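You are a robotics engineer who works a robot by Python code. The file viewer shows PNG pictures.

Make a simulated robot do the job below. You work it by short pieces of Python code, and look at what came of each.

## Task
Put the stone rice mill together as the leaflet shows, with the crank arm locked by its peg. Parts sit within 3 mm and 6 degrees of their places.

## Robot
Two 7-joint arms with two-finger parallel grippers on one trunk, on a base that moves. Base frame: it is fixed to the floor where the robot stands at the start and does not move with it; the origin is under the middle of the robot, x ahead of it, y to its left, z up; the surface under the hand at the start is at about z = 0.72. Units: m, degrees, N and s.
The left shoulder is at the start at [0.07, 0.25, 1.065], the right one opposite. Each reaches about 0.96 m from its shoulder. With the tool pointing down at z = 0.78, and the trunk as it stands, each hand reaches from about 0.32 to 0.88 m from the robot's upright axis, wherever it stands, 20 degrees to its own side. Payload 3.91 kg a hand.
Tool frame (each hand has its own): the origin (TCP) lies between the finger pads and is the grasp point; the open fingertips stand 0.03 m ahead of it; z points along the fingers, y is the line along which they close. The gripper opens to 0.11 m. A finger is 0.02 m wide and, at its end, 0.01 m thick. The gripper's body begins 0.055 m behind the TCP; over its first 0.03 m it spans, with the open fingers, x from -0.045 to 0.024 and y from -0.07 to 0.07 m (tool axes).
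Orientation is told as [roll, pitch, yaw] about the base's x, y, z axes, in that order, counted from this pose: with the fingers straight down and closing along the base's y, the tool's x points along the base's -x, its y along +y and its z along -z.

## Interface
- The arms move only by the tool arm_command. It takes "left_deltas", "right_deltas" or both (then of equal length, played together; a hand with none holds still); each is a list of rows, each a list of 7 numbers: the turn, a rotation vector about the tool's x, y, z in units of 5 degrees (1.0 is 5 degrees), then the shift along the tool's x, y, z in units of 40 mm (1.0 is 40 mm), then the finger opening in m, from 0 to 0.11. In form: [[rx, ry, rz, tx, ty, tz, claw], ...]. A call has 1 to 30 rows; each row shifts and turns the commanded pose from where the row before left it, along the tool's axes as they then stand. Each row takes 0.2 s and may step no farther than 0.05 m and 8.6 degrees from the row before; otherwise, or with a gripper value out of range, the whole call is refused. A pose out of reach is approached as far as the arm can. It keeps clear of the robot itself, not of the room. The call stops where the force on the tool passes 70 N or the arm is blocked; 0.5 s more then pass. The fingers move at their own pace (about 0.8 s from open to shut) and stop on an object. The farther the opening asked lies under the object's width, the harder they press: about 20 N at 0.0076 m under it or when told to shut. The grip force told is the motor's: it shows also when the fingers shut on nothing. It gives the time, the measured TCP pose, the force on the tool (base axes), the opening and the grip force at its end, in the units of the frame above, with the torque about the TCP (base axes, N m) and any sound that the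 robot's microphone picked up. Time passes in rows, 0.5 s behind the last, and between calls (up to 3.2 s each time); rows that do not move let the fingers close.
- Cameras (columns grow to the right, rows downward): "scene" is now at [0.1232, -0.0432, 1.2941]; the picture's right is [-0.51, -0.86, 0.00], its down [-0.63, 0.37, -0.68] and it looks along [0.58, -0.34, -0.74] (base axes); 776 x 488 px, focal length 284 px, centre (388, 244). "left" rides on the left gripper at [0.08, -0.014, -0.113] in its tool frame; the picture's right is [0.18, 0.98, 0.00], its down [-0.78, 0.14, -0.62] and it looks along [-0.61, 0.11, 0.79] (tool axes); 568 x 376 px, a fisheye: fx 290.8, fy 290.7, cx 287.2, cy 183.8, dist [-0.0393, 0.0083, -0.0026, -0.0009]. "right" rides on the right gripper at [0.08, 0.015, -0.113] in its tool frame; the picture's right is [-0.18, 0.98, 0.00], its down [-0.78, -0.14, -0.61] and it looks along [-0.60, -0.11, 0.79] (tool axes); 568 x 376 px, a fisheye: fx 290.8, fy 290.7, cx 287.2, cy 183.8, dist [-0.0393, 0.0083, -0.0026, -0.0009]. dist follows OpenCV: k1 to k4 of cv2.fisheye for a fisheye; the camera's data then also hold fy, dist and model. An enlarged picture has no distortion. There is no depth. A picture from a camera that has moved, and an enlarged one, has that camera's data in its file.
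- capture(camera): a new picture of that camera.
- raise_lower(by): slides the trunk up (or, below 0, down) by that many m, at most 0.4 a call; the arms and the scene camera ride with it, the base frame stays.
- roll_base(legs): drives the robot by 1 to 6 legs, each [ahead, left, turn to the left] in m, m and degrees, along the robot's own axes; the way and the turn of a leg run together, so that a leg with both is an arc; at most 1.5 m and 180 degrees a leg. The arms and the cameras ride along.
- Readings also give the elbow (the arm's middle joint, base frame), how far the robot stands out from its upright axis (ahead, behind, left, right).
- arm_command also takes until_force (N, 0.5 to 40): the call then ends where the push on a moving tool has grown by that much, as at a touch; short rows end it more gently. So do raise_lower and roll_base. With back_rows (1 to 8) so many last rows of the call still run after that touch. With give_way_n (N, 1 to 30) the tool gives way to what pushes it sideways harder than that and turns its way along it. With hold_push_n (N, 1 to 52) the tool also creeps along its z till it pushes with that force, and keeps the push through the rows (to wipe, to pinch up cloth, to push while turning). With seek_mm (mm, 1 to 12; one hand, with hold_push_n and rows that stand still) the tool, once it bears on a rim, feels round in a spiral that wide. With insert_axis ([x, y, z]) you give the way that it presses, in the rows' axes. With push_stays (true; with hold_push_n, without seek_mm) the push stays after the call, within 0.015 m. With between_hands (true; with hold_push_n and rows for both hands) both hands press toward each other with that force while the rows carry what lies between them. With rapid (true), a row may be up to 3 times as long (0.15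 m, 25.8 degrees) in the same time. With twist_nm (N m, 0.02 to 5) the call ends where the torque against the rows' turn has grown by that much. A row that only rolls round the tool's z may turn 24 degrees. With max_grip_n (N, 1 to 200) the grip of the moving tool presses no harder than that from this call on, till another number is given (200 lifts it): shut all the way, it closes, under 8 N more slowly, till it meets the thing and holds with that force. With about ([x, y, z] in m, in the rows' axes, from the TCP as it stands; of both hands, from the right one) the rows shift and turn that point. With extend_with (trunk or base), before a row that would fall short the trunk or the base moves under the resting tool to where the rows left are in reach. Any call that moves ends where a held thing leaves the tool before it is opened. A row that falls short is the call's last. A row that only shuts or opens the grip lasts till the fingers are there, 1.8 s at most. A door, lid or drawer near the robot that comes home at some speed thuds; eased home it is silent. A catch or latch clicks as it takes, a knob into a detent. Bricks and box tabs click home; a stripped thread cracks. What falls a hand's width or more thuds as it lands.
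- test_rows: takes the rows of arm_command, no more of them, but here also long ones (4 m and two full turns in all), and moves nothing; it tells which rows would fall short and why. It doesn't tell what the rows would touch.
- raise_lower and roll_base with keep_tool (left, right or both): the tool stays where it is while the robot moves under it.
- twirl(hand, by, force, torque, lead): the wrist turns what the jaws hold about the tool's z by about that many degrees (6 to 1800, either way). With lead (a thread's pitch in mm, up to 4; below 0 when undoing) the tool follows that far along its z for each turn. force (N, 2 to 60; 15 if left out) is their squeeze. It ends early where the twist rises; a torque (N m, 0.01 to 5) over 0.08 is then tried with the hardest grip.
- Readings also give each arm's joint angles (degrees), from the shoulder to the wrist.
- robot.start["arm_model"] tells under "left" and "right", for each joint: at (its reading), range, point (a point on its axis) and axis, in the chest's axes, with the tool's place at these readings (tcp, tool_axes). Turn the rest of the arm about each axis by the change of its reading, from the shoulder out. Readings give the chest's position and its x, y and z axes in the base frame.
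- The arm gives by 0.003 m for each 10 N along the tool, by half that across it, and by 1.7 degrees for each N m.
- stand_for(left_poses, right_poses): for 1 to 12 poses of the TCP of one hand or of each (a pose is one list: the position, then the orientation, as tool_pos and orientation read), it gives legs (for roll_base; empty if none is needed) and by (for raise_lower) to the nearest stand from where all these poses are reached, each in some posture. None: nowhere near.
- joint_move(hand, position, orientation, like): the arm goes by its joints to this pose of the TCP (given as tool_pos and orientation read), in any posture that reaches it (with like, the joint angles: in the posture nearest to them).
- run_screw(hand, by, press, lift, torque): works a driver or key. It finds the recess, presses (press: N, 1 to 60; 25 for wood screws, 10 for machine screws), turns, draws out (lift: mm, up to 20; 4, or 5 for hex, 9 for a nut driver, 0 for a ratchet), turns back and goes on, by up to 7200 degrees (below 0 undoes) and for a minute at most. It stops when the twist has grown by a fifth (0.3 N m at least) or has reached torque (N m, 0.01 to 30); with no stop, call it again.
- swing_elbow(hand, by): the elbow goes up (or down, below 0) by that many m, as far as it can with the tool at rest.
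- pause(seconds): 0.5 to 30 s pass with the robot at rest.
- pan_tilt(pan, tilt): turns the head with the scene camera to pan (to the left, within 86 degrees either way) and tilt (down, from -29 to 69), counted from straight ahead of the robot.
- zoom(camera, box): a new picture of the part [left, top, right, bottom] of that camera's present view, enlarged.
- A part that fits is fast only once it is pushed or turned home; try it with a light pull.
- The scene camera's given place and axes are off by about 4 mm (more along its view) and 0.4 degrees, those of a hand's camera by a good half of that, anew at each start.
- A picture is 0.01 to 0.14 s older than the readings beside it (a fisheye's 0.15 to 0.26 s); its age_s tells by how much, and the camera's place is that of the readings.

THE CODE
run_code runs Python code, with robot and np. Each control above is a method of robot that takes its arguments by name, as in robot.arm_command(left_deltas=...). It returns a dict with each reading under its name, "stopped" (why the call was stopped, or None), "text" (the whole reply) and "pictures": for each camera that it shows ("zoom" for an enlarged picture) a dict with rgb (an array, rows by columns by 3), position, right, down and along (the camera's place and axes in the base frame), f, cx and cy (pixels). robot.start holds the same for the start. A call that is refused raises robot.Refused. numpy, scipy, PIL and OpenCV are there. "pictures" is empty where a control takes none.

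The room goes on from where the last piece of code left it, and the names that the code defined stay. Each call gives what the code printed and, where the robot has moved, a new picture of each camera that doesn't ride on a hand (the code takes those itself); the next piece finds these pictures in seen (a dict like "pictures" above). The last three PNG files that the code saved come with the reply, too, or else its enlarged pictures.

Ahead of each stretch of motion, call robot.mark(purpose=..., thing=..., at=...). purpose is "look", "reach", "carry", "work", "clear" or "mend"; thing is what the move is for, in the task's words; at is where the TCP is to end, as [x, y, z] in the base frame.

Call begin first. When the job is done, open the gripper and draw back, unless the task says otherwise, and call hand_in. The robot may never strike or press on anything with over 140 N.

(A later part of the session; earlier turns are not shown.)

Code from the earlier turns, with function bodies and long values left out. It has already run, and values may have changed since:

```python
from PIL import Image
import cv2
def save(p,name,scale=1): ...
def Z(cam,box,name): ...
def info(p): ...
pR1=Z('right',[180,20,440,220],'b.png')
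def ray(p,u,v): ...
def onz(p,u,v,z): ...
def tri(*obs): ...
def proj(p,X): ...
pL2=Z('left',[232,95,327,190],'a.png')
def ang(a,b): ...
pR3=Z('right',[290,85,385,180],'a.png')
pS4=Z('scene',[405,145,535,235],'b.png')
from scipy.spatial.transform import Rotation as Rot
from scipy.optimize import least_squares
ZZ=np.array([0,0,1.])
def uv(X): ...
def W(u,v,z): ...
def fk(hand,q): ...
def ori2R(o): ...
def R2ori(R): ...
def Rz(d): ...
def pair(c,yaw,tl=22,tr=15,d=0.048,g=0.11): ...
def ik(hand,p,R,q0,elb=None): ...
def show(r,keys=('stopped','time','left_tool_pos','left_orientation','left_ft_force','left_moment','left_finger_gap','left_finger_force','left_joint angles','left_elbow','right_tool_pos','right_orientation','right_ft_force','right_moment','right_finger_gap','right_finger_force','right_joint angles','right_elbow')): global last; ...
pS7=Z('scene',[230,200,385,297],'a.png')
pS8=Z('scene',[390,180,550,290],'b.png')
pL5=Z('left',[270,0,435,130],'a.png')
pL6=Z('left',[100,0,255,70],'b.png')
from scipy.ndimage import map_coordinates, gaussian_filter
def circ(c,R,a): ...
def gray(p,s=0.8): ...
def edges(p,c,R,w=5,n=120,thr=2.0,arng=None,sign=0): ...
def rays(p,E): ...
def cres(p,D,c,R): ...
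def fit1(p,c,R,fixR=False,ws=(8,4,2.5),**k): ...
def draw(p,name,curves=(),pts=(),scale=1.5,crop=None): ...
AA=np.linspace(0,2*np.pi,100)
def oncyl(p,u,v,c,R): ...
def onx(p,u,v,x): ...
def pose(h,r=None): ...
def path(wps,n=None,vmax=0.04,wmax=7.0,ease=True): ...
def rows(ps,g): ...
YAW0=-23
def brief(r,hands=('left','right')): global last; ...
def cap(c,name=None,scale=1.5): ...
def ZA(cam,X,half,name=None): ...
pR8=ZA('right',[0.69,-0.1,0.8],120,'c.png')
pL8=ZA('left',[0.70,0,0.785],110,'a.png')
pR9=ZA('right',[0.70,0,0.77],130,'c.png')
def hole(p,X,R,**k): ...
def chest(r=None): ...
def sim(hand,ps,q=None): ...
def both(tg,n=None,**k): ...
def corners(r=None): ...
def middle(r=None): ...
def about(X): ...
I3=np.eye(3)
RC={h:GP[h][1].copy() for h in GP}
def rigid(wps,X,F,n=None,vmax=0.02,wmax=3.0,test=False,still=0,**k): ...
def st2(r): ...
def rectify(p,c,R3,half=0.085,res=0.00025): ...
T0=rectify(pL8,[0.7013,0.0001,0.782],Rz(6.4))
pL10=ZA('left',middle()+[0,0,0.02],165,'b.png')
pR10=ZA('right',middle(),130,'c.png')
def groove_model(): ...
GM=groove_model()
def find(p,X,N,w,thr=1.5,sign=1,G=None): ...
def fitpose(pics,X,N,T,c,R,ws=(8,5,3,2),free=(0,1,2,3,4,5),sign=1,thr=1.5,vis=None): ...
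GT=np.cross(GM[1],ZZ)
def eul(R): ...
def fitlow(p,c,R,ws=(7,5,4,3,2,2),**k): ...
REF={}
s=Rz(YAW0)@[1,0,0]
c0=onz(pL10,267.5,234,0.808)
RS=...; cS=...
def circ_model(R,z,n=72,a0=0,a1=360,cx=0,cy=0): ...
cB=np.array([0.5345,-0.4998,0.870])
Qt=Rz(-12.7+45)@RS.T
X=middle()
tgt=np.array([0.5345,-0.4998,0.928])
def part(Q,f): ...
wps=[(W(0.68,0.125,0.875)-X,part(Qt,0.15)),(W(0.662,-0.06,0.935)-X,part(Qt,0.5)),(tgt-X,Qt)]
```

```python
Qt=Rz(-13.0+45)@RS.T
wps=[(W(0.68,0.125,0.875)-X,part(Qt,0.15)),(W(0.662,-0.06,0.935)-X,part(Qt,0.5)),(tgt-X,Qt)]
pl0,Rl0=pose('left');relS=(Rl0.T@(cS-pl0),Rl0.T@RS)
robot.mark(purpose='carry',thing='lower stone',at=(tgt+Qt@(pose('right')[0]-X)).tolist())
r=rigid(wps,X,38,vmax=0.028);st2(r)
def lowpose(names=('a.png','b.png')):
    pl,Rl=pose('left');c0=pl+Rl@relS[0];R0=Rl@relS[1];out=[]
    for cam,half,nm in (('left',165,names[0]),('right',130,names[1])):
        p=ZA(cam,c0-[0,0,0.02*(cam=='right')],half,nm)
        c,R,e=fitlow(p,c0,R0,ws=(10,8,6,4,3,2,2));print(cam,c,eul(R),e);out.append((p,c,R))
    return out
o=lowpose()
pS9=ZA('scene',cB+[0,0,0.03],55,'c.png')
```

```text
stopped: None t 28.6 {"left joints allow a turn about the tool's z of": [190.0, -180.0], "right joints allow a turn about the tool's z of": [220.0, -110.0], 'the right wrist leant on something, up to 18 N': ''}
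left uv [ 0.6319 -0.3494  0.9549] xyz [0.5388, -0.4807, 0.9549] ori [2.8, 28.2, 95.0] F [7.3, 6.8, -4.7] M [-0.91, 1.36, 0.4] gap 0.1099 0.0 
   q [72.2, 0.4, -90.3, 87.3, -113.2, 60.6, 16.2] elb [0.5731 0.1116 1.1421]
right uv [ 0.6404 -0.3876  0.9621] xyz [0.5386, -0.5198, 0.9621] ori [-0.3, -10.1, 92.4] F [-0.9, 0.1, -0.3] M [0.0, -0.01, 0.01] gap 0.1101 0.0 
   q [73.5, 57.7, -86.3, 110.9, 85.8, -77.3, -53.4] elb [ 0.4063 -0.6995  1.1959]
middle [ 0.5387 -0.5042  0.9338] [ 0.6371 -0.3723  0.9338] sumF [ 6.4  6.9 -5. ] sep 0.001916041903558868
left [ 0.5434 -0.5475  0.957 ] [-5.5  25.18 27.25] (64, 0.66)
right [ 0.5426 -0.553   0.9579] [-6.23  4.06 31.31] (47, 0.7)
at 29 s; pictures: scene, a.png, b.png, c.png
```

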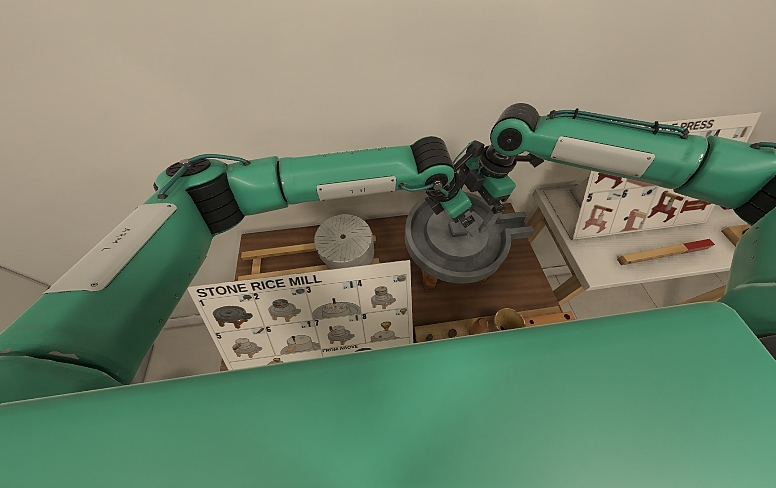

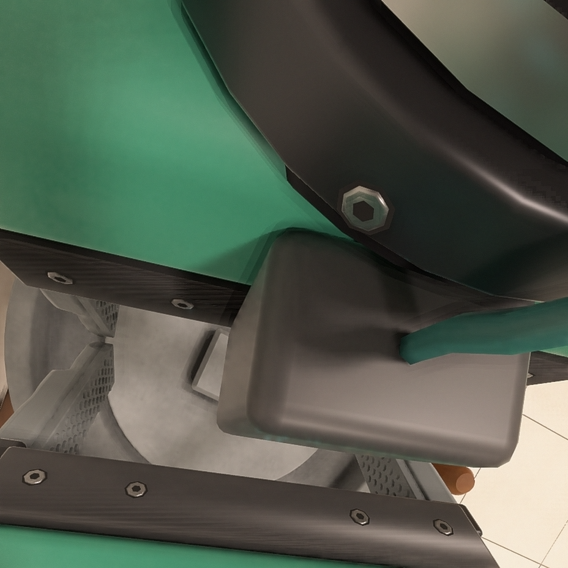

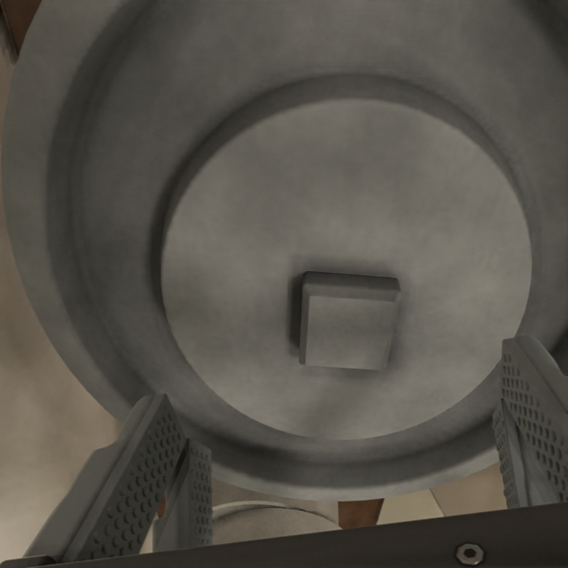

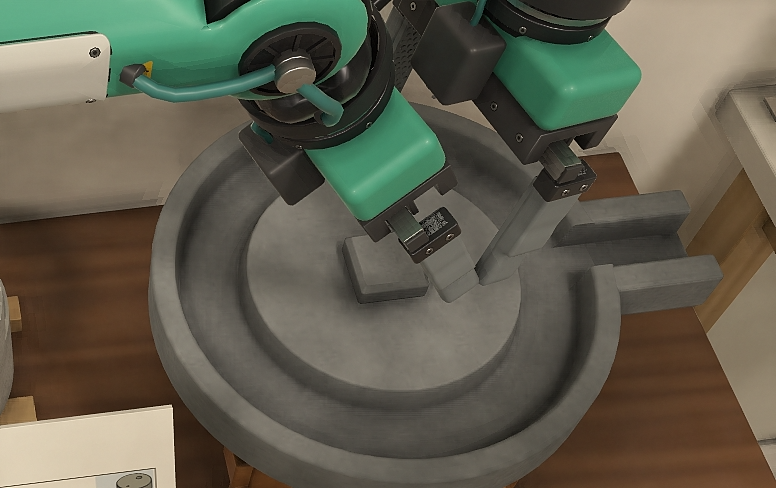

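```python
print(last['text'])
pS10=ZA('scene',[0.65,-0.22,0.83],45,'a.png')
cap('right','b.png')
```

```text
time: 28.6
left_tool_pos: [0.5388, -0.4807, 0.9549]
left_orientation: [2.8, 28.2, 95.0]
left_ft_force: [7.3, 6.8, -4.7]
left_moment: [-0.91, 1.36, 0.4]
left_finger_gap: 0.1099
left_finger_force: 0.0
left_joint angles: [72.2, 0.4, -90.3, 87.3, -113.2, 60.6, 16.2]
left_elbow: [0.5836, -0.0181, 1.1421]
right_tool_pos: [0.5386, -0.5198, 0.9621]
right_orientation: [-0.3, -10.1, 92.4]
right_ft_force: [-0.9, 0.1, -0.3]
right_moment: [0.0, -0.01, 0.01]
right_finger_gap: 0.1101
right_finger_force: 0.0
right_joint angles: [73.5, 57.7, -86.3, 110.9, 85.8, -77.3, -53.4]
right_elbow: [0.2412, -0.7721, 1.1959]
left joints allow a turn about the tool's z of: [190.0, -180.0]
right joints allow a turn about the tool's z of: [220.0, -110.0]
the right wrist leant on something, up to 18 N
trunk travel left (down, up): [-0.697, 0.243]
robot x, y, heading: [0.0943, -0.1429, -13.3]
stands out: [0.594, 0.29, 0.308, 0.654]
chest position: [0.0956, -0.1467, 1.2619]
chest axes: [[0.9733, -0.2296, -0.0038], [0.2296, 0.9733, 0.0021], [0.0032, -0.0029, 1.0]]
head pan, tilt: [-8.1, 58.0]
at 29 s; pictures: a.png, b.png
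```

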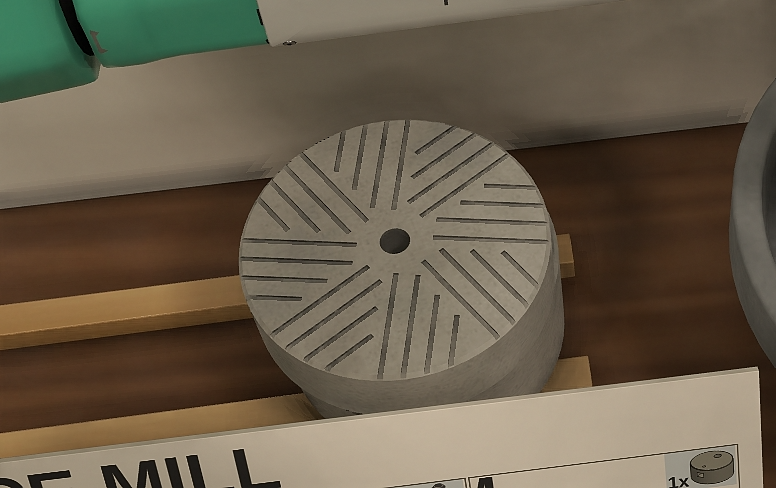

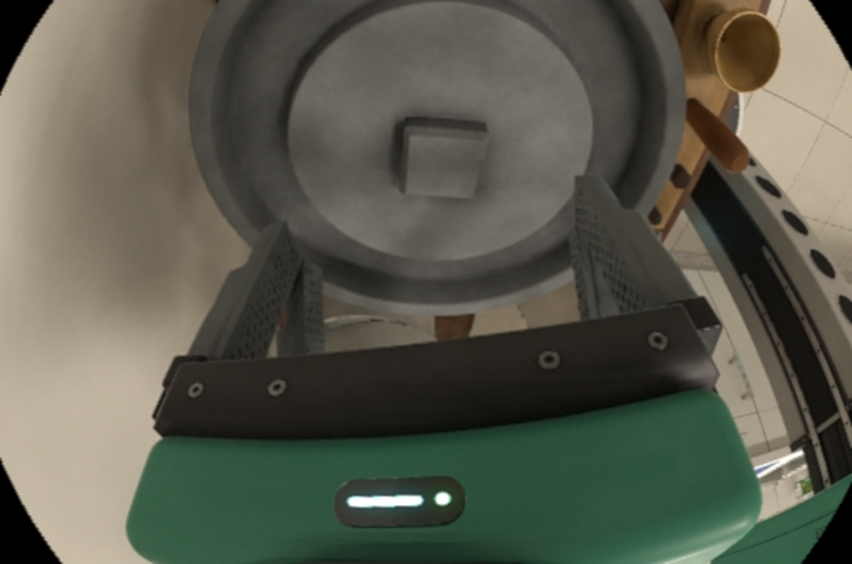

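```python
c0=onz(pS10,394.5,241,0.857);best=[]
for y in range(0,45,3):
    try:
        c,R,e=fitlow(pS10,c0,Rz(y),ws=(6,4,3,2));best.append((e[1]/e[0],c,R,e))
    except Exception as ex: pass
best.sort(key=lambda x:x[0]);_,cS,RS2,e=best[0];print(cS,uv(cS),eul(RS2),e)
psC=path([(X,np.eye(3))]+[(X+np.array(d),Q) for d,Q in wps],vmax=0.028,wmax=3)
for p,Q in psC: print(uv(p),eul(Q@RS))
draw(pS10,'a.png',[circ([0.6465,-0.2267,0.818],0.075,AA),circ([0.6465,-0.2267,0.748],0.075,AA),circ(cS,0.0735,AA),circ(cS-[0,0,0.04],0.075,AA)],scale=1.5)
pR11=ZA('right',cB,150,'b.png')
```

```text
[ 0.632  -0.2218  0.8576] [ 0.6654 -0.0762  0.8576] [-0.19 -0.14 20.8 ] (632, 0.19)
[0.6851 0.1565 0.7878] [ 4.39 -2.44  6.38]
[0.6847 0.1552 0.7968] [ 4.33 -2.42  6.7 ]
[0.684  0.1516 0.8147] [ 4.21 -2.38  7.34]
[0.6827 0.1438 0.841 ] [ 4.02 -2.32  8.36]
[0.681  0.1321 0.8657] [ 3.79 -2.25  9.57]
[0.6785 0.1132 0.8851] [ 3.5  -2.14 11.16]
[0.6759 0.0897 0.899 ] [ 3.24 -2.04 12.55]
[0.6735 0.0647 0.91  ] [ 3.01 -1.94 13.8 ]
[0.6711 0.0389 0.9188] [ 2.8  -1.84 14.98]
[0.6687 0.0124 0.9258] [ 2.6  -1.75 16.11]
[ 0.6663 -0.0144  0.9311] [ 2.4  -1.65 17.25]
[ 0.6638 -0.0415  0.9343] [ 2.2  -1.54 18.4 ]
[ 0.6611 -0.0688  0.935 ] [ 1.99 -1.43 19.61]
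[ 0.6585 -0.0961  0.935 ] [ 1.78 -1.31 20.83]
[ 0.6558 -0.1234  0.9349] [ 1.58 -1.18 22.03]
[ 0.6532 -0.1507  0.9348] [ 1.38 -1.06 23.21]
[ 0.6505 -0.178   0.9346] [ 1.19 -0.93 24.38]
[ 0.6479 -0.2053  0.9342] [ 1.   -0.8  25.53]
[ 0.6452 -0.2326  0.9337] [ 0.82 -0.67 26.65]
[ 0.6426 -0.2599  0.933 ] [ 0.65 -0.54 27.76]
[ 0.6399 -0.2872  0.9322] [ 0.48 -0.4  28.85]
[ 0.6372 -0.3144  0.931 ] [ 0.31 -0.27 29.92]
[ 0.6346 -0.3417  0.9297] [ 0.15 -0.13 30.97]
[ 0.6328 -0.3599  0.9286] [ 0.05 -0.04 31.66]
[ 0.6319 -0.369   0.928 ] [ 0.  0. 32.]
at 29 s; pictures: a.png, b.png
```

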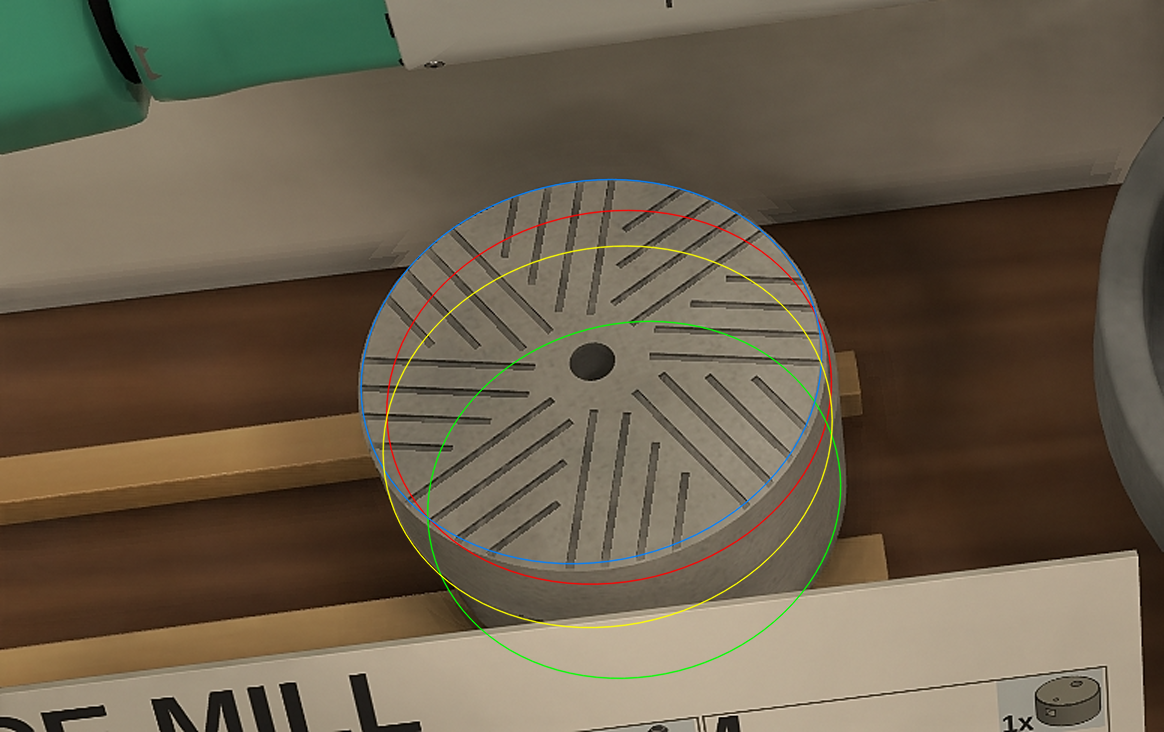

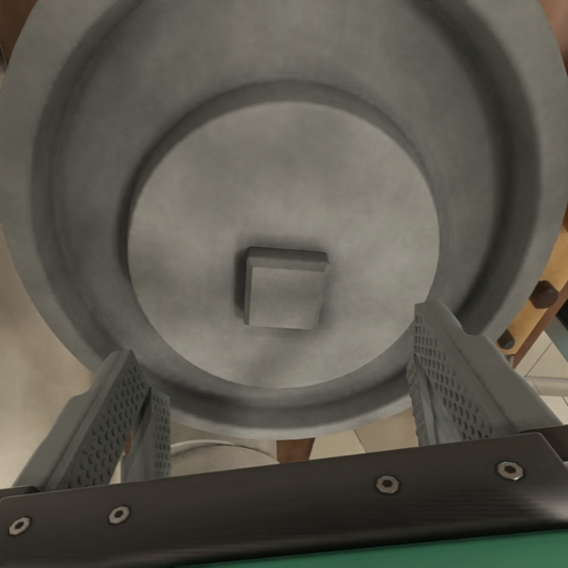

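```python
cLo=np.array([0.632,-0.2195,0.827]);YAW0=-21
HP=pair(cLo+[0,0,0.06],YAW0,tl=17,tr=15,d=0.06)
pl,Rl=pose('left')[0],RC['left'];pr,Rr=pose('right')[0],RC['right']
def mixR(A,B,f): return part(B@A.T,f)@A
wl=[(pl,Rl),(pl+W(0,0.10,0.006),mixR(Rl,HP['left'][1],0.2)),(HP['left'][0]+W(0,-0.05,0.03),mixR(Rl,HP['left'][1],0.85)),HP['left']]
wr=[(pr,Rr),(HP['right'][0]+W(0,-0.04,0.035),mixR(Rr,HP['right'][1],0.85)),HP['right']]
n=13
a=path(wl,n=n);b=path(wr,n=n-1);b=[b[0]]+b
for x,y in zip(a,b): print(uv(x[0]),uv(y[0]))
d=dict(left_deltas=rows(a,0.11),right_deltas=rows(b,0.11));t=robot.test_rows(**d)['text'];print(t)
robot.mark(purpose='mend',thing='lower stone that slipped onto the upper stone',at=HP['right'][0].tolist())
if t.startswith('every'):
    r=robot.arm_command(**d);st2(r);print(pose('left')[0]-HP['left'][0],pose('right')[0]-HP['right'][0])
    for cam,nm in (('left','a.png'),('right','b.png')):
        p=ZA(cam,cLo+[0,0,0.025],135,nm);c0=fit1(p,[0.632,-0.2195,0.8515],0.074,fixR=True,ws=(14,8,4))[0]
        c,R,e=fitlow(p,c0,Rz(20.8));print(cam,c0,c,eul(R),e)
```

```text
[ 0.6319 -0.3494  0.9549] [ 0.6404 -0.3876  0.9621]
[ 0.6312 -0.3383  0.956 ] [ 0.6404 -0.3876  0.9621]
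[ 0.6304 -0.3161  0.958 ] [ 0.6412 -0.3792  0.9621]
[ 0.6304 -0.2827  0.9601] [ 0.6429 -0.3625  0.962 ]
[ 0.6319 -0.2492  0.9609] [ 0.6452 -0.3374  0.9615]
[ 0.6363 -0.2161  0.9604] [ 0.6474 -0.3122  0.9607]
[ 0.6438 -0.1835  0.959 ] [ 0.6493 -0.2871  0.9594]
[ 0.6528 -0.1513  0.9568] [ 0.6509 -0.262   0.9575]
[ 0.6621 -0.1193  0.9537] [ 0.6523 -0.237   0.955 ]
[ 0.6702 -0.0871  0.9495] [ 0.6533 -0.212   0.9518]
[ 0.6755 -0.0545  0.9443] [ 0.6539 -0.1872  0.9475]
[ 0.6768 -0.0235  0.9326] [ 0.6541 -0.1672  0.9324]
[ 0.6765 -0.0054  0.9195] [ 0.654  -0.1562  0.9197]
[0.6761 0.0035 0.9128] [ 0.6539 -0.1507  0.9134]
every row is in reach
stopped: None t 31.6 {"left joints allow a turn about the tool's z of": [130.0, -210.0], "right joints allow a turn about the tool's z of": [220.0, -160.0], 'the right wrist leant on something, up to 11 N': ''}
left uv [0.6736 0.0036 0.9164] xyz [0.6577, -0.1457, 0.9164] ori [0.1, 16.7, 68.8] F [0.0, -0.3, -0.3] M [0.0, -0.02, -0.02] gap 0.1099 0.1 
   q [73.7, 40.7, -93.0, 102.1, -94.9, 65.9, -38.0] elb [0.4975 0.3733 1.1711]
right uv [ 0.6543 -0.1488  0.9132] xyz [0.6051, -0.2901, 0.9132] ori [0.1, -15.1, 68.9] F [-0.1, 0.1, 1.0] M [0.01, -0.02, 0.02] gap 0.1101 0.0 
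   q [68.1, 28.7, -87.8, 102.6, 71.4, -71.0, -8.4] elb [ 0.523  -0.5488  1.1314]
middle [ 0.6312 -0.2182  0.8887] [ 0.6639 -0.073   0.8887] sumF [-0.1 -0.2  0.7] sep 0.1180801599311998
[-0.0024  0.0007  0.0036] [ 0.0008  0.0017 -0.0002]
left [ 0.6319 -0.2157  0.8515] [ 0.6313 -0.216   0.8501] [ 0.35 -0.37 20.43] (632, 0.24)
right [ 0.6333 -0.2168  0.8515] [ 0.6325 -0.2161  0.8545] [ 0.28  0.02 20.91] (638, 0.25)
at 32 s; pictures: scene, a.png, b.png
```

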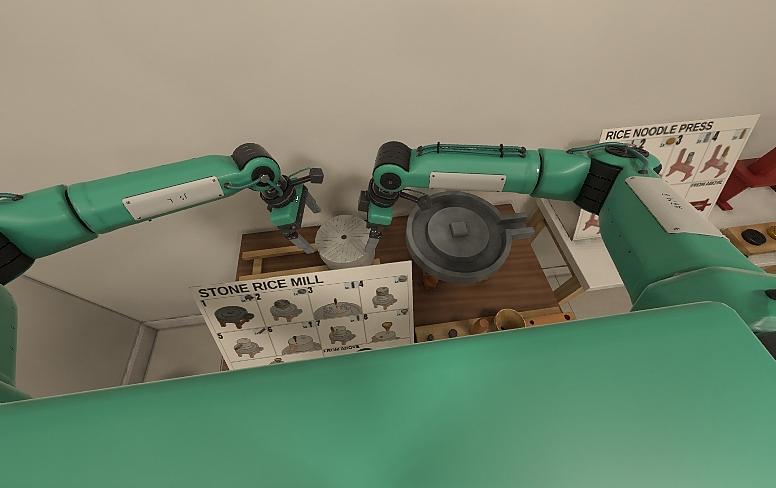

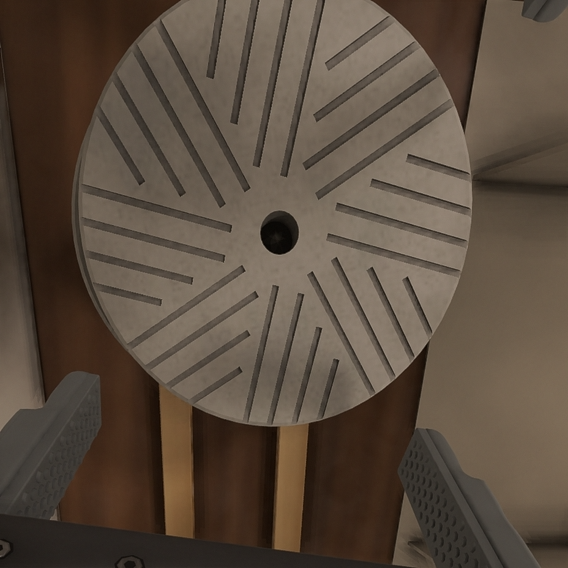

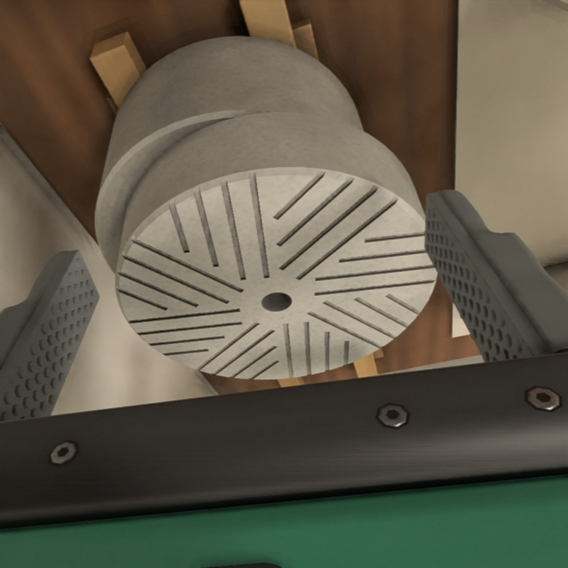

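```python
GP={'left':pair(np.array([0.6313,-0.216,0.8265]),YAW0,tl=17,tr=15,d=0.056)['left'],'right':pair(np.array([0.6322,-0.2163,0.8285]),YAW0,tl=17,tr=15,d=0.056)['right']}
robot.mark(purpose='mend',thing='lower stone: grip it anew between both hands',at=GP['right'][0].tolist())
r=robot.arm_command(**both(GP,vmax=0.02));st2(r)
RC={h:GP[h][1].copy() for h in GP}
if r['stopped'] is None and max(np.linalg.norm(r[h+'_ft_force']) for h in GP)<6:
    r=rigid([([0,0,0.0001],I3)],middle(),48,n=1,still=8);st2(r);print(r['left_mean force'],r['right_mean force'])
    pl0,Rl0=pose('left');relS=(Rl0.T@(np.array([0.6313,-0.216,0.8505])-pl0),Rl0.T@Rz(20.6))
    o=lowpose()
```

```text
stopped: None t 33.8 {"left joints allow a turn about the tool's z of": [130.0, -210.0], "right joints allow a turn about the tool's z of": [230.0, -170.0]}
left uv [0.6737 0.0009 0.853 ] xyz [0.6572, -0.1484, 0.853] ori [0.0, 17.2, 69.2] F [0.2, 0.6, 0.7] M [0.04, -0.02, 0.0] gap 0.1099 0.1 
   q [69.4, 38.8, -95.8, 97.5, -98.0, 60.2, -39.6] elb [0.4978 0.3625 1.146 ]
right uv [ 0.6545 -0.1418  0.8546] xyz [0.6068, -0.2833, 0.8546] ori [0.0, -15.2, 68.9] F [0.9, 0.1, -0.1] M [0.02, 0.0, 0.01] gap 0.1101 0.0 
   q [64.5, 26.8, -90.7, 97.9, 67.9, -66.3, -9.8] elb [ 0.5191 -0.5372  1.1022]
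middle [ 0.6319 -0.2163  0.8278] [ 0.6641 -0.0709  0.8278] sumF [1.1 0.7 0.6] sep 0.1080737128625966
stopped: None t 35.8 {'left_mean force': [11.5, 32.27, 4.44], 'right_mean force': [-19.98, -37.96, 7.13], "left joints allow a turn about the tool's z of": [130.0, -210.0], "right joints allow a turn about the tool's z of": [220.0, -170.0]}
left uv [ 0.6736 -0.0055  0.8544] xyz [0.6556, -0.1546, 0.8544] ori [-0.2, 14.2, 69.9] F [13.8, 42.1, 5.4] M [0.99, -0.49, 0.07] gap 0.11 0.4 
   q [70.2, 37.0, -96.5, 97.3, -100.4, 62.3, -36.0] elb [0.504  0.3529 1.1503]
right uv [ 0.6566 -0.1366  0.8545] xyz [0.61, -0.2787, 0.8545] ori [0.3, -11.4, 69.0] F [-23.5, -46.6, 8.6] M [-1.1, 0.7, 0.27] gap 0.1102 0.2 
   q [65.4, 24.1, -91.3, 95.8, 68.3, -70.1, -9.0] elb [ 0.5258 -0.515   1.1049]
middle [ 0.6327 -0.2173  0.8274] [ 0.6651 -0.0717  0.8274] sumF [-9.7 -4.5 14. ] sep 0.09942862292686287
[11.5, 32.27, 4.44] [-19.98, -37.96, 7.13]
left [ 0.6343 -0.218   0.8516] [ 0.18 -0.14 20.36] (607, 0.25)
right [ 0.6332 -0.2221  0.8517] [-2.56  7.29 18.71] (174, 0.54)
at 36 s; pictures: scene, a.png, b.png
```

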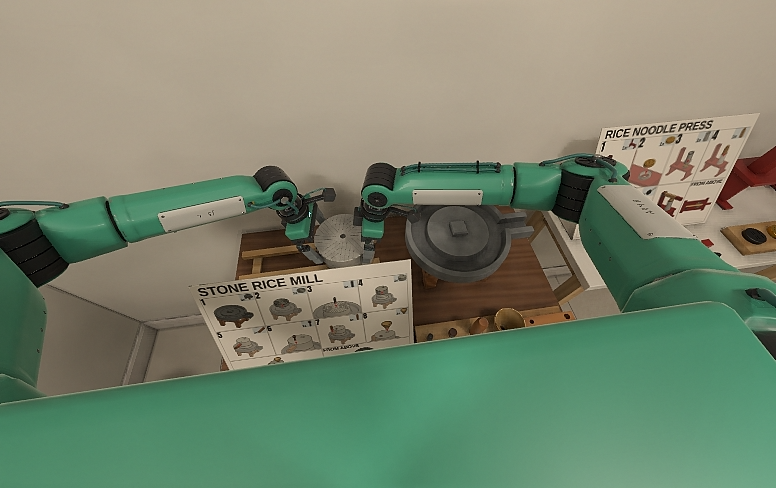

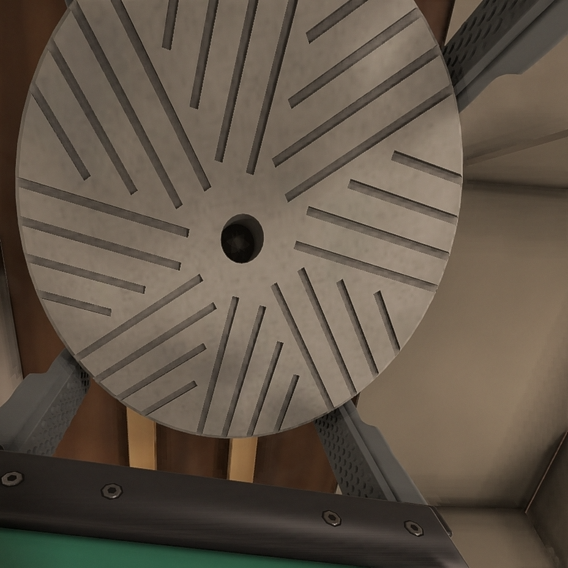

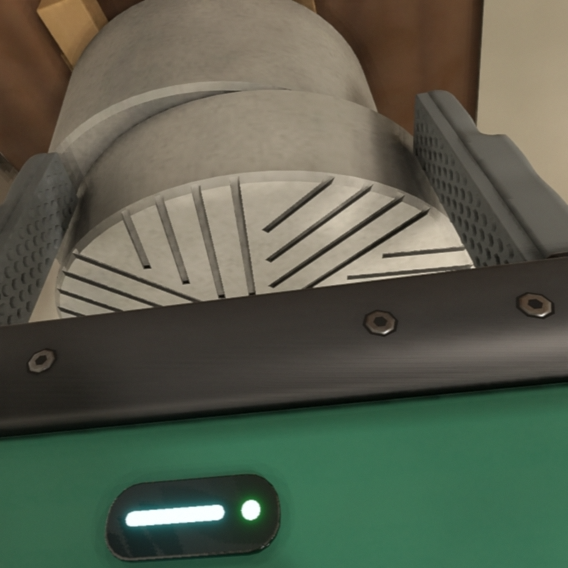

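```python
def lowL(name='a.png'):
    global relS
    pl,Rl=pose('left');c0=pl+Rl@relS[0];R0=Rl@relS[1]
    p=ZA('left',c0,175,name);c,R,e=fitlow(p,c0,R0,ws=(10,8,6,4,3,2,2))
    relS=(Rl.T@(c-pl),Rl.T@R);cl=corners()
    print('stone',c,uv(c),eul(R),e,'contact below top: L %.4f R %.4f'%tuple(R[:,2]@(c-cl[h].mean(0)) for h in ('left','right')))
    return p,c,R
lowL()
robot.mark(purpose='carry',thing='lower stone',at=[0.535,-0.565,0.925])
r=rigid([([0,0,0.018],Rz(1.0)),([0,0,0.025],Rz(14.5))],middle(),48,vmax=0.007,wmax=1.5);st2(r)
p,cS,RS=lowL();ZA('right',cS-[0,0,0.02],130,'b.png')
```

```text
stone [ 0.6343 -0.218   0.8516] [ 0.6669 -0.0721  0.8516] [ 0.2  -0.14 20.36] (621, 0.25) contact below top: L 0.0241 R 0.0243
stopped: None t 39.1 {"left joints allow a turn about the tool's z of": [150.0, -230.0], "right joints allow a turn about the tool's z of": [230.0, -140.0]}
left uv [ 0.6638 -0.0051  0.873 ] xyz [0.6462, -0.152, 0.873] ori [-0.1, 13.3, 84.3] F [7.5, 47.3, -8.3] M [1.42, -0.27, 0.02] gap 0.11 0.1 
   q [70.7, 38.9, -95.6, 103.4, -105.8, 63.7, -16.0] elb [0.5002 0.3654 1.1518]
right uv [ 0.6786 -0.1365  0.8736] xyz [0.6315, -0.2835, 0.8736] ori [0.5, -10.8, 83.2] F [-7.8, -48.5, -9.2] M [-1.42, 0.3, 0.34] gap 0.1102 0.3 
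   q [68.3, 22.8, -90.6, 92.1, 74.5, -72.2, -26.9] elb [ 0.5383 -0.5094  1.1235]
middle [ 0.6388 -0.2183  0.8461] [ 0.6713 -0.0714  0.8461] sumF [ -0.3  -1.2 -17.5] sep 0.10024283047888126
stone [ 0.64   -0.2177  0.8695] [ 0.6723 -0.0705  0.8695] [-0.04  0.36 34.65] (614, 0.25) contact below top: L 0.0232 R 0.0237
at 39 s; pictures: scene, a.png, b.png
```

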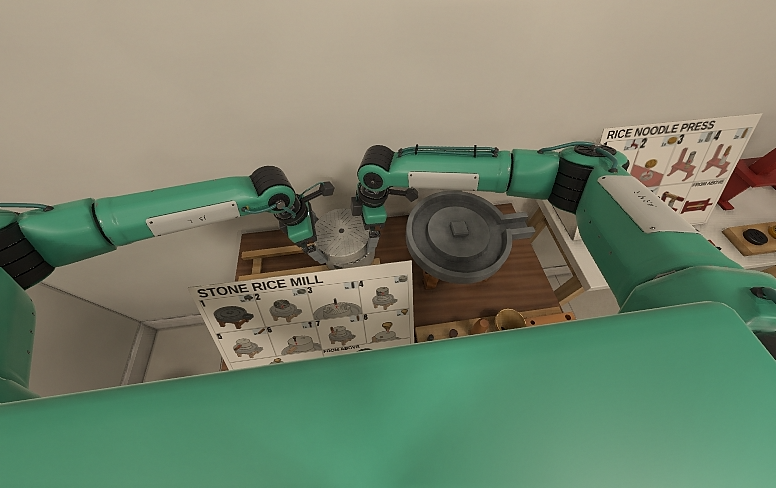

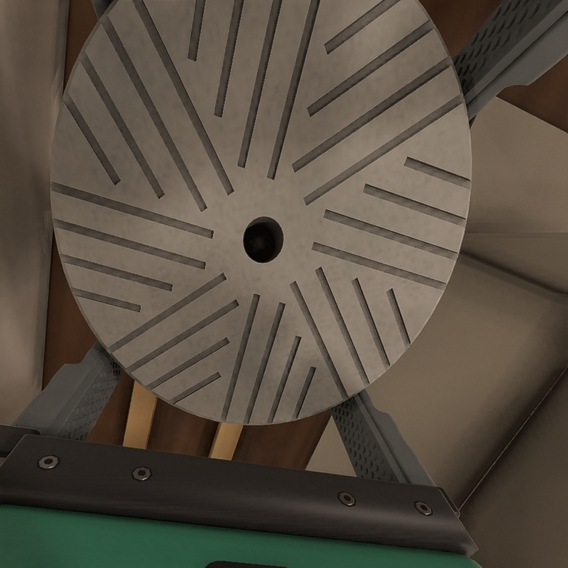

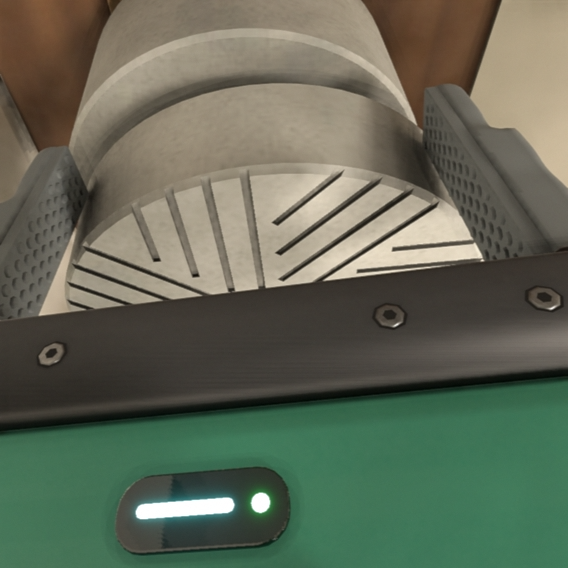

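```python
r=robot.raise_lower(by=0.07);st2(r)
p,cS,RS=lowL()
# mill geometry from earlier views
for z in (0.868,0.872):
  for n,p in [('R1',pR1),('L6',pL6),('R11',pR11),('S4',pS4),('S8',pS8)]:
    c,R,E,m=fit1(p,[0.5345,-0.501,z],0.079,ws=(14,8,4,3),thr=0.8,sign=-1);print(z,n,c,round(R,4),len(E),round(m,5))
Image.fromarray(rectify(pR11,[0.5345,-0.4998,0.870],Rz(-13),half=0.15,res=0.0003)).point(lambda x:min(255,x*1.5)).save('b.png')
```

```text
stopped: None t 40.5 {}
left uv [ 0.6644 -0.0053  0.9422] xyz [0.6467, -0.1524, 0.9422] ori [-0.1, 13.3, 84.3] F [7.7, 47.9, -8.8] M [1.39, -0.3, -0.02] gap 0.11 0.4 
   q [70.7, 38.8, -95.7, 103.4, -105.9, 63.6, -16.0] elb [0.4997 0.3624 1.223 ]
right uv [ 0.6784 -0.1367  0.9418] xyz [0.6313, -0.2836, 0.9418] ori [0.6, -10.9, 83.2] F [-7.1, -48.7, -7.7] M [-1.43, 0.34, 0.35] gap 0.1102 0.5 
   q [68.2, 22.9, -90.7, 92.2, 74.5, -72.1, -26.9] elb [ 0.5394 -0.5103  1.1905]
middle [ 0.639  -0.2186  0.9148] [ 0.6715 -0.0716  0.9148] sumF [  0.6  -0.8 -16.5] sep 0.09998587762379076
stone [ 0.6391 -0.2182  0.9388] [ 0.6716 -0.0712  0.9388] [-0.19  0.6  34.62] (613, 0.25) contact below top: L 0.0230 R 0.0250
0.868 R1 [ 0.5365 -0.4996  0.868 ] 0.0793 113 6e-05
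0.868 L6 [ 0.5338 -0.4996  0.868 ] 0.0785 120 4e-05
0.868 R11 [ 0.5317 -0.5016  0.868 ] 0.08 118 0.00019
0.868 S4 [ 0.5368 -0.507   0.868 ] 0.0801 116 0.00023
0.868 S8 [ 0.5358 -0.5045  0.868 ] 0.0795 120 6e-05
0.872 R1 [ 0.5342 -0.5     0.872 ] 0.0784 114 6e-05
0.872 L6 [ 0.5335 -0.4981  0.872 ] 0.0779 120 3e-05
0.872 R11 [ 0.5316 -0.5041  0.872 ] 0.0783 118 0.00019
0.872 S4 [ 0.5329 -0.5026  0.872 ] 0.0794 116 0.00023
0.872 S8 [ 0.5337 -0.5024  0.872 ] 0.079 120 7e-05
at 41 s; pictures: scene, a.png, b.png
```

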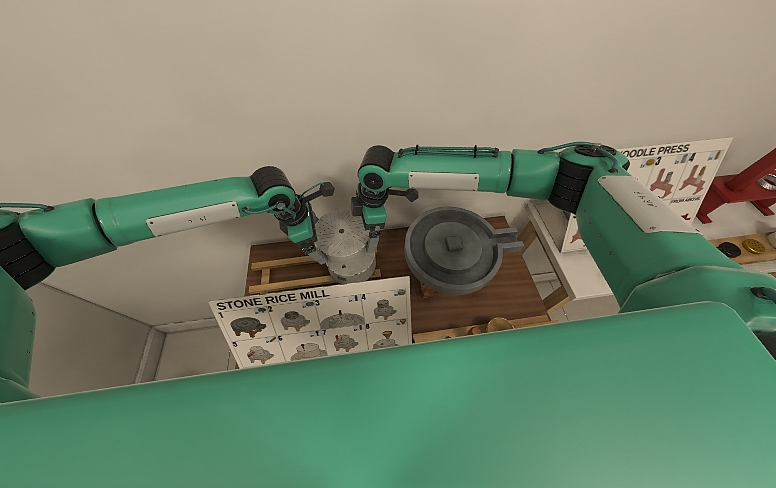

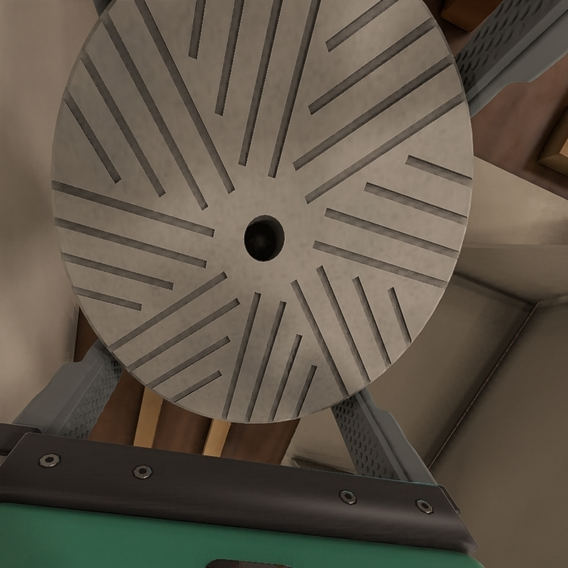

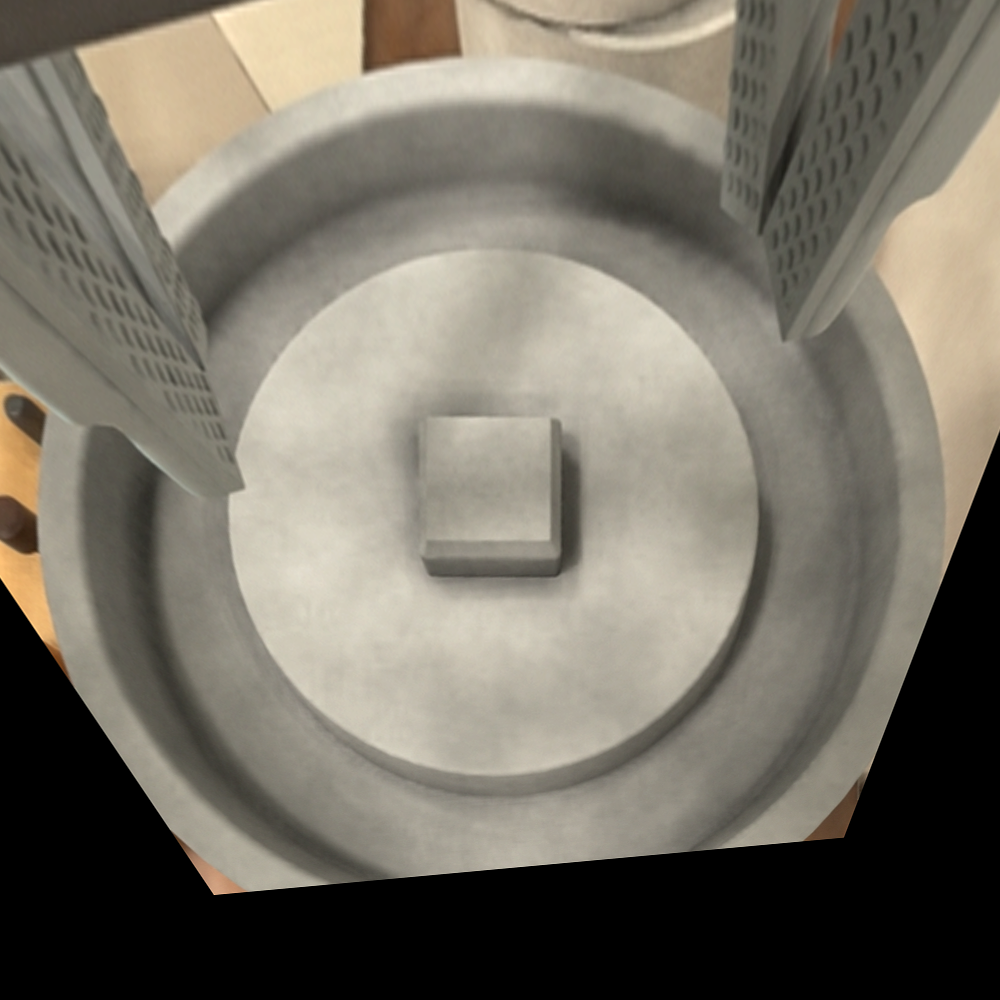

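```python
def leg_for(cur,tgt,psi,k=1.025):
    x,y,h=last['robot x, y, heading'];b=np.array([x,y,0]);rel=np.array([cur[0],cur[1],0])-b
    b2=np.array([tgt[0],tgt[1],0])-Rz(psi)@rel;d=Rz(-(h+psi/2))@(b2-b)
    print('base to',uv(b2),'FR leg dist',np.hypot(*(uv(b2)[:2]-[0.364,-0.58])),'FL',np.hypot(*(uv(b2)[:2]-[0.364,0.2])))
    return [float(d[0]/k),float(d[1]/k),float(psi/k)]
cB=np.array([0.533,-0.501,0.870])
lg=leg_for(cS,cB,-2.6);print(lg)
h0=last['robot x, y, heading'][2]
r=robot.roll_base(legs=[lg]);st2(r);print(r['robot x, y, heading'])
for h in RC: RC[h]=Rz(r['robot x, y, heading'][2]-h0)@RC[h]
p,cS,RS=lowL();pL11=p
pR12=ZA('right',cB+[0,-0.02,0.02],150,'b.png');pS11=ZA('scene',cB+[0,0,0.03],50,'c.png')
```

```text
base to [ 0.0812 -0.3928  0.    ] FR leg dist 0.3391074027439119 FL 0.6568405445803431
[-0.032939804914694164, -0.26886779217338225, -2.536585365853659]
stopped: None t 50.6 {}
left uv [ 0.6263 -0.3091  0.9431] xyz [0.5422, -0.4402, 0.9431] ori [-0.1, 13.3, 81.3] F [10.7, 47.3, -8.3] M [1.46, -0.34, 0.0] gap 0.11 0.7 
   q [70.7, 38.9, -95.7, 103.4, -105.9, 63.6, -16.0] elb [0.4789 0.0697 1.2235]
right uv [ 0.6346 -0.4411  0.9432] xyz [0.5211, -0.5707, 0.9432] ori [0.4, -10.8, 80.2] F [-10.8, -46.9, -8.4] M [-1.39, 0.37, 0.34] gap 0.1101 0.5 
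   q [68.3, 22.9, -90.7, 92.2, 74.5, -72.2, -26.8] elb [ 0.4753 -0.808   1.1913]
middle [ 0.5316 -0.506   0.9159] [ 0.6305 -0.3757  0.9159] sumF [ -0.1   0.4 -16.7] sep 0.10011908646024545
[-0.0112, -0.402, -15.9]
stone [ 0.5333 -0.5054  0.9394] [ 0.632  -0.3747  0.9394] [ 0.04  0.27 31.85] (618, 0.24) contact below top: L 0.0231 R 0.0240
at 51 s; pictures: scene, a.png, b.png, c.png
```

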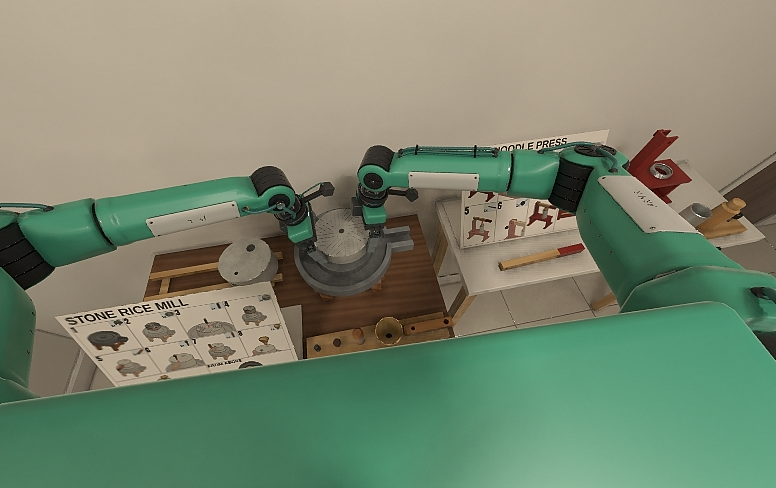

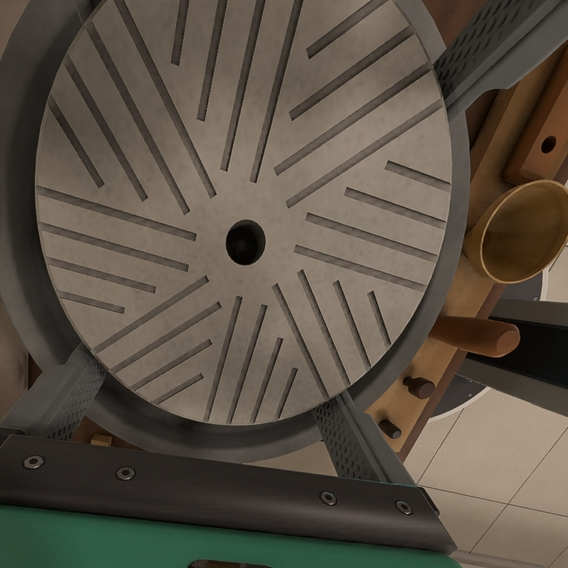

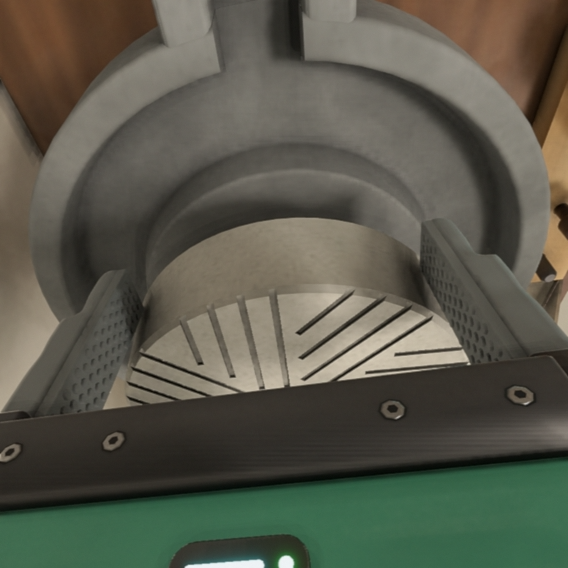

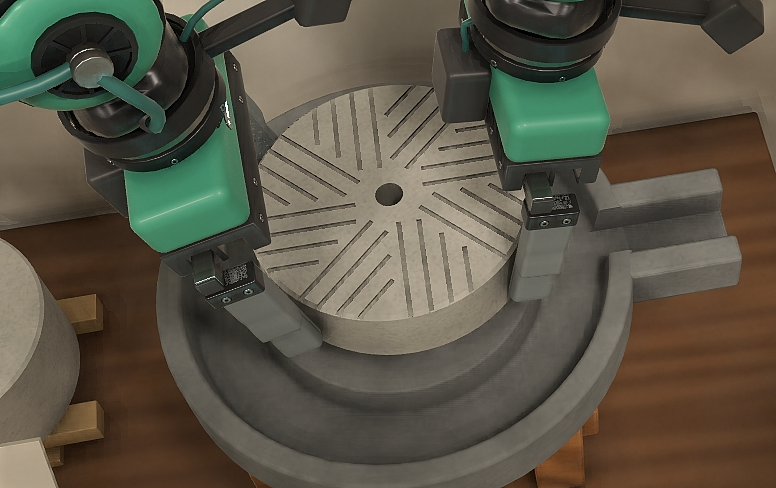

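```python
def radial(p,c,z,angs,r0=0.06,r1=0.15,res=0.0002):
    rr=np.arange(r0,r1,res);a=np.radians(angs)
    P=np.array([c[0],c[1],z])+np.stack([np.outer(np.cos(a),rr),np.outer(np.sin(a),rr),np.zeros((len(a),len(rr)))],-1)
    q=proj(p,P.reshape(-1,3)).astype(np.float32)
    return cv2.remap(np.asarray(p['rgb']).astype(np.uint8),q[:,0].reshape(len(a),-1),q[:,1].reshape(len(a),-1),cv2.INTER_CUBIC)
for n,p,c in [('R1',pR1,[0.5353,-0.4998]),('L6',pL6,[0.5336,-0.4988]),('R11',pR11,[0.5317,-0.5028]),('S8',pS8,[0.5348,-0.5034])]:
    for z in (0.870,0.876):
        a=fit1(p,[*c,z],0.121,ws=(10,5,3),thr=0.8,sign=1);print(n,z,'inner',a[0],round(a[1],4),len(a[2]),round(a[3],5))
pL12=ZA('left',cB,185,'c.png')
ims=[radial(p,cB,0.872,np.arange(0,360,0.5),r0=0.06,r1=0.15,res=0.00025) for p in (pL12,pR12,pS11,pR11)]
Image.fromarray(np.hstack(ims)).point(lambda x:min(255,x*1.6)).save('a.png')
```

```text
R1 0.87 inner [ 0.5362 -0.4995  0.87  ] 0.1214 113 0.00015
R1 0.876 inner [ 0.5328 -0.5001  0.876 ] 0.1192 113 0.00015
L6 0.87 inner [ 0.5336 -0.4994  0.87  ] 0.1203 116 0.00013
L6 0.876 inner [ 0.5332 -0.4971  0.876 ] 0.1191 116 0.00012
R11 0.87 inner [ 0.5307 -0.5019  0.87  ] 0.123 88 0.00026
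R11 0.876 inner [ 0.5306 -0.5057  0.876 ] 0.1191 88 0.00025
S8 0.87 inner [ 0.5354 -0.5041  0.87  ] 0.1219 115 0.00016
S8 0.876 inner [ 0.5322 -0.501   0.876 ] 0.1207 115 0.00015
at 51 s; pictures: c.png, a.png
```

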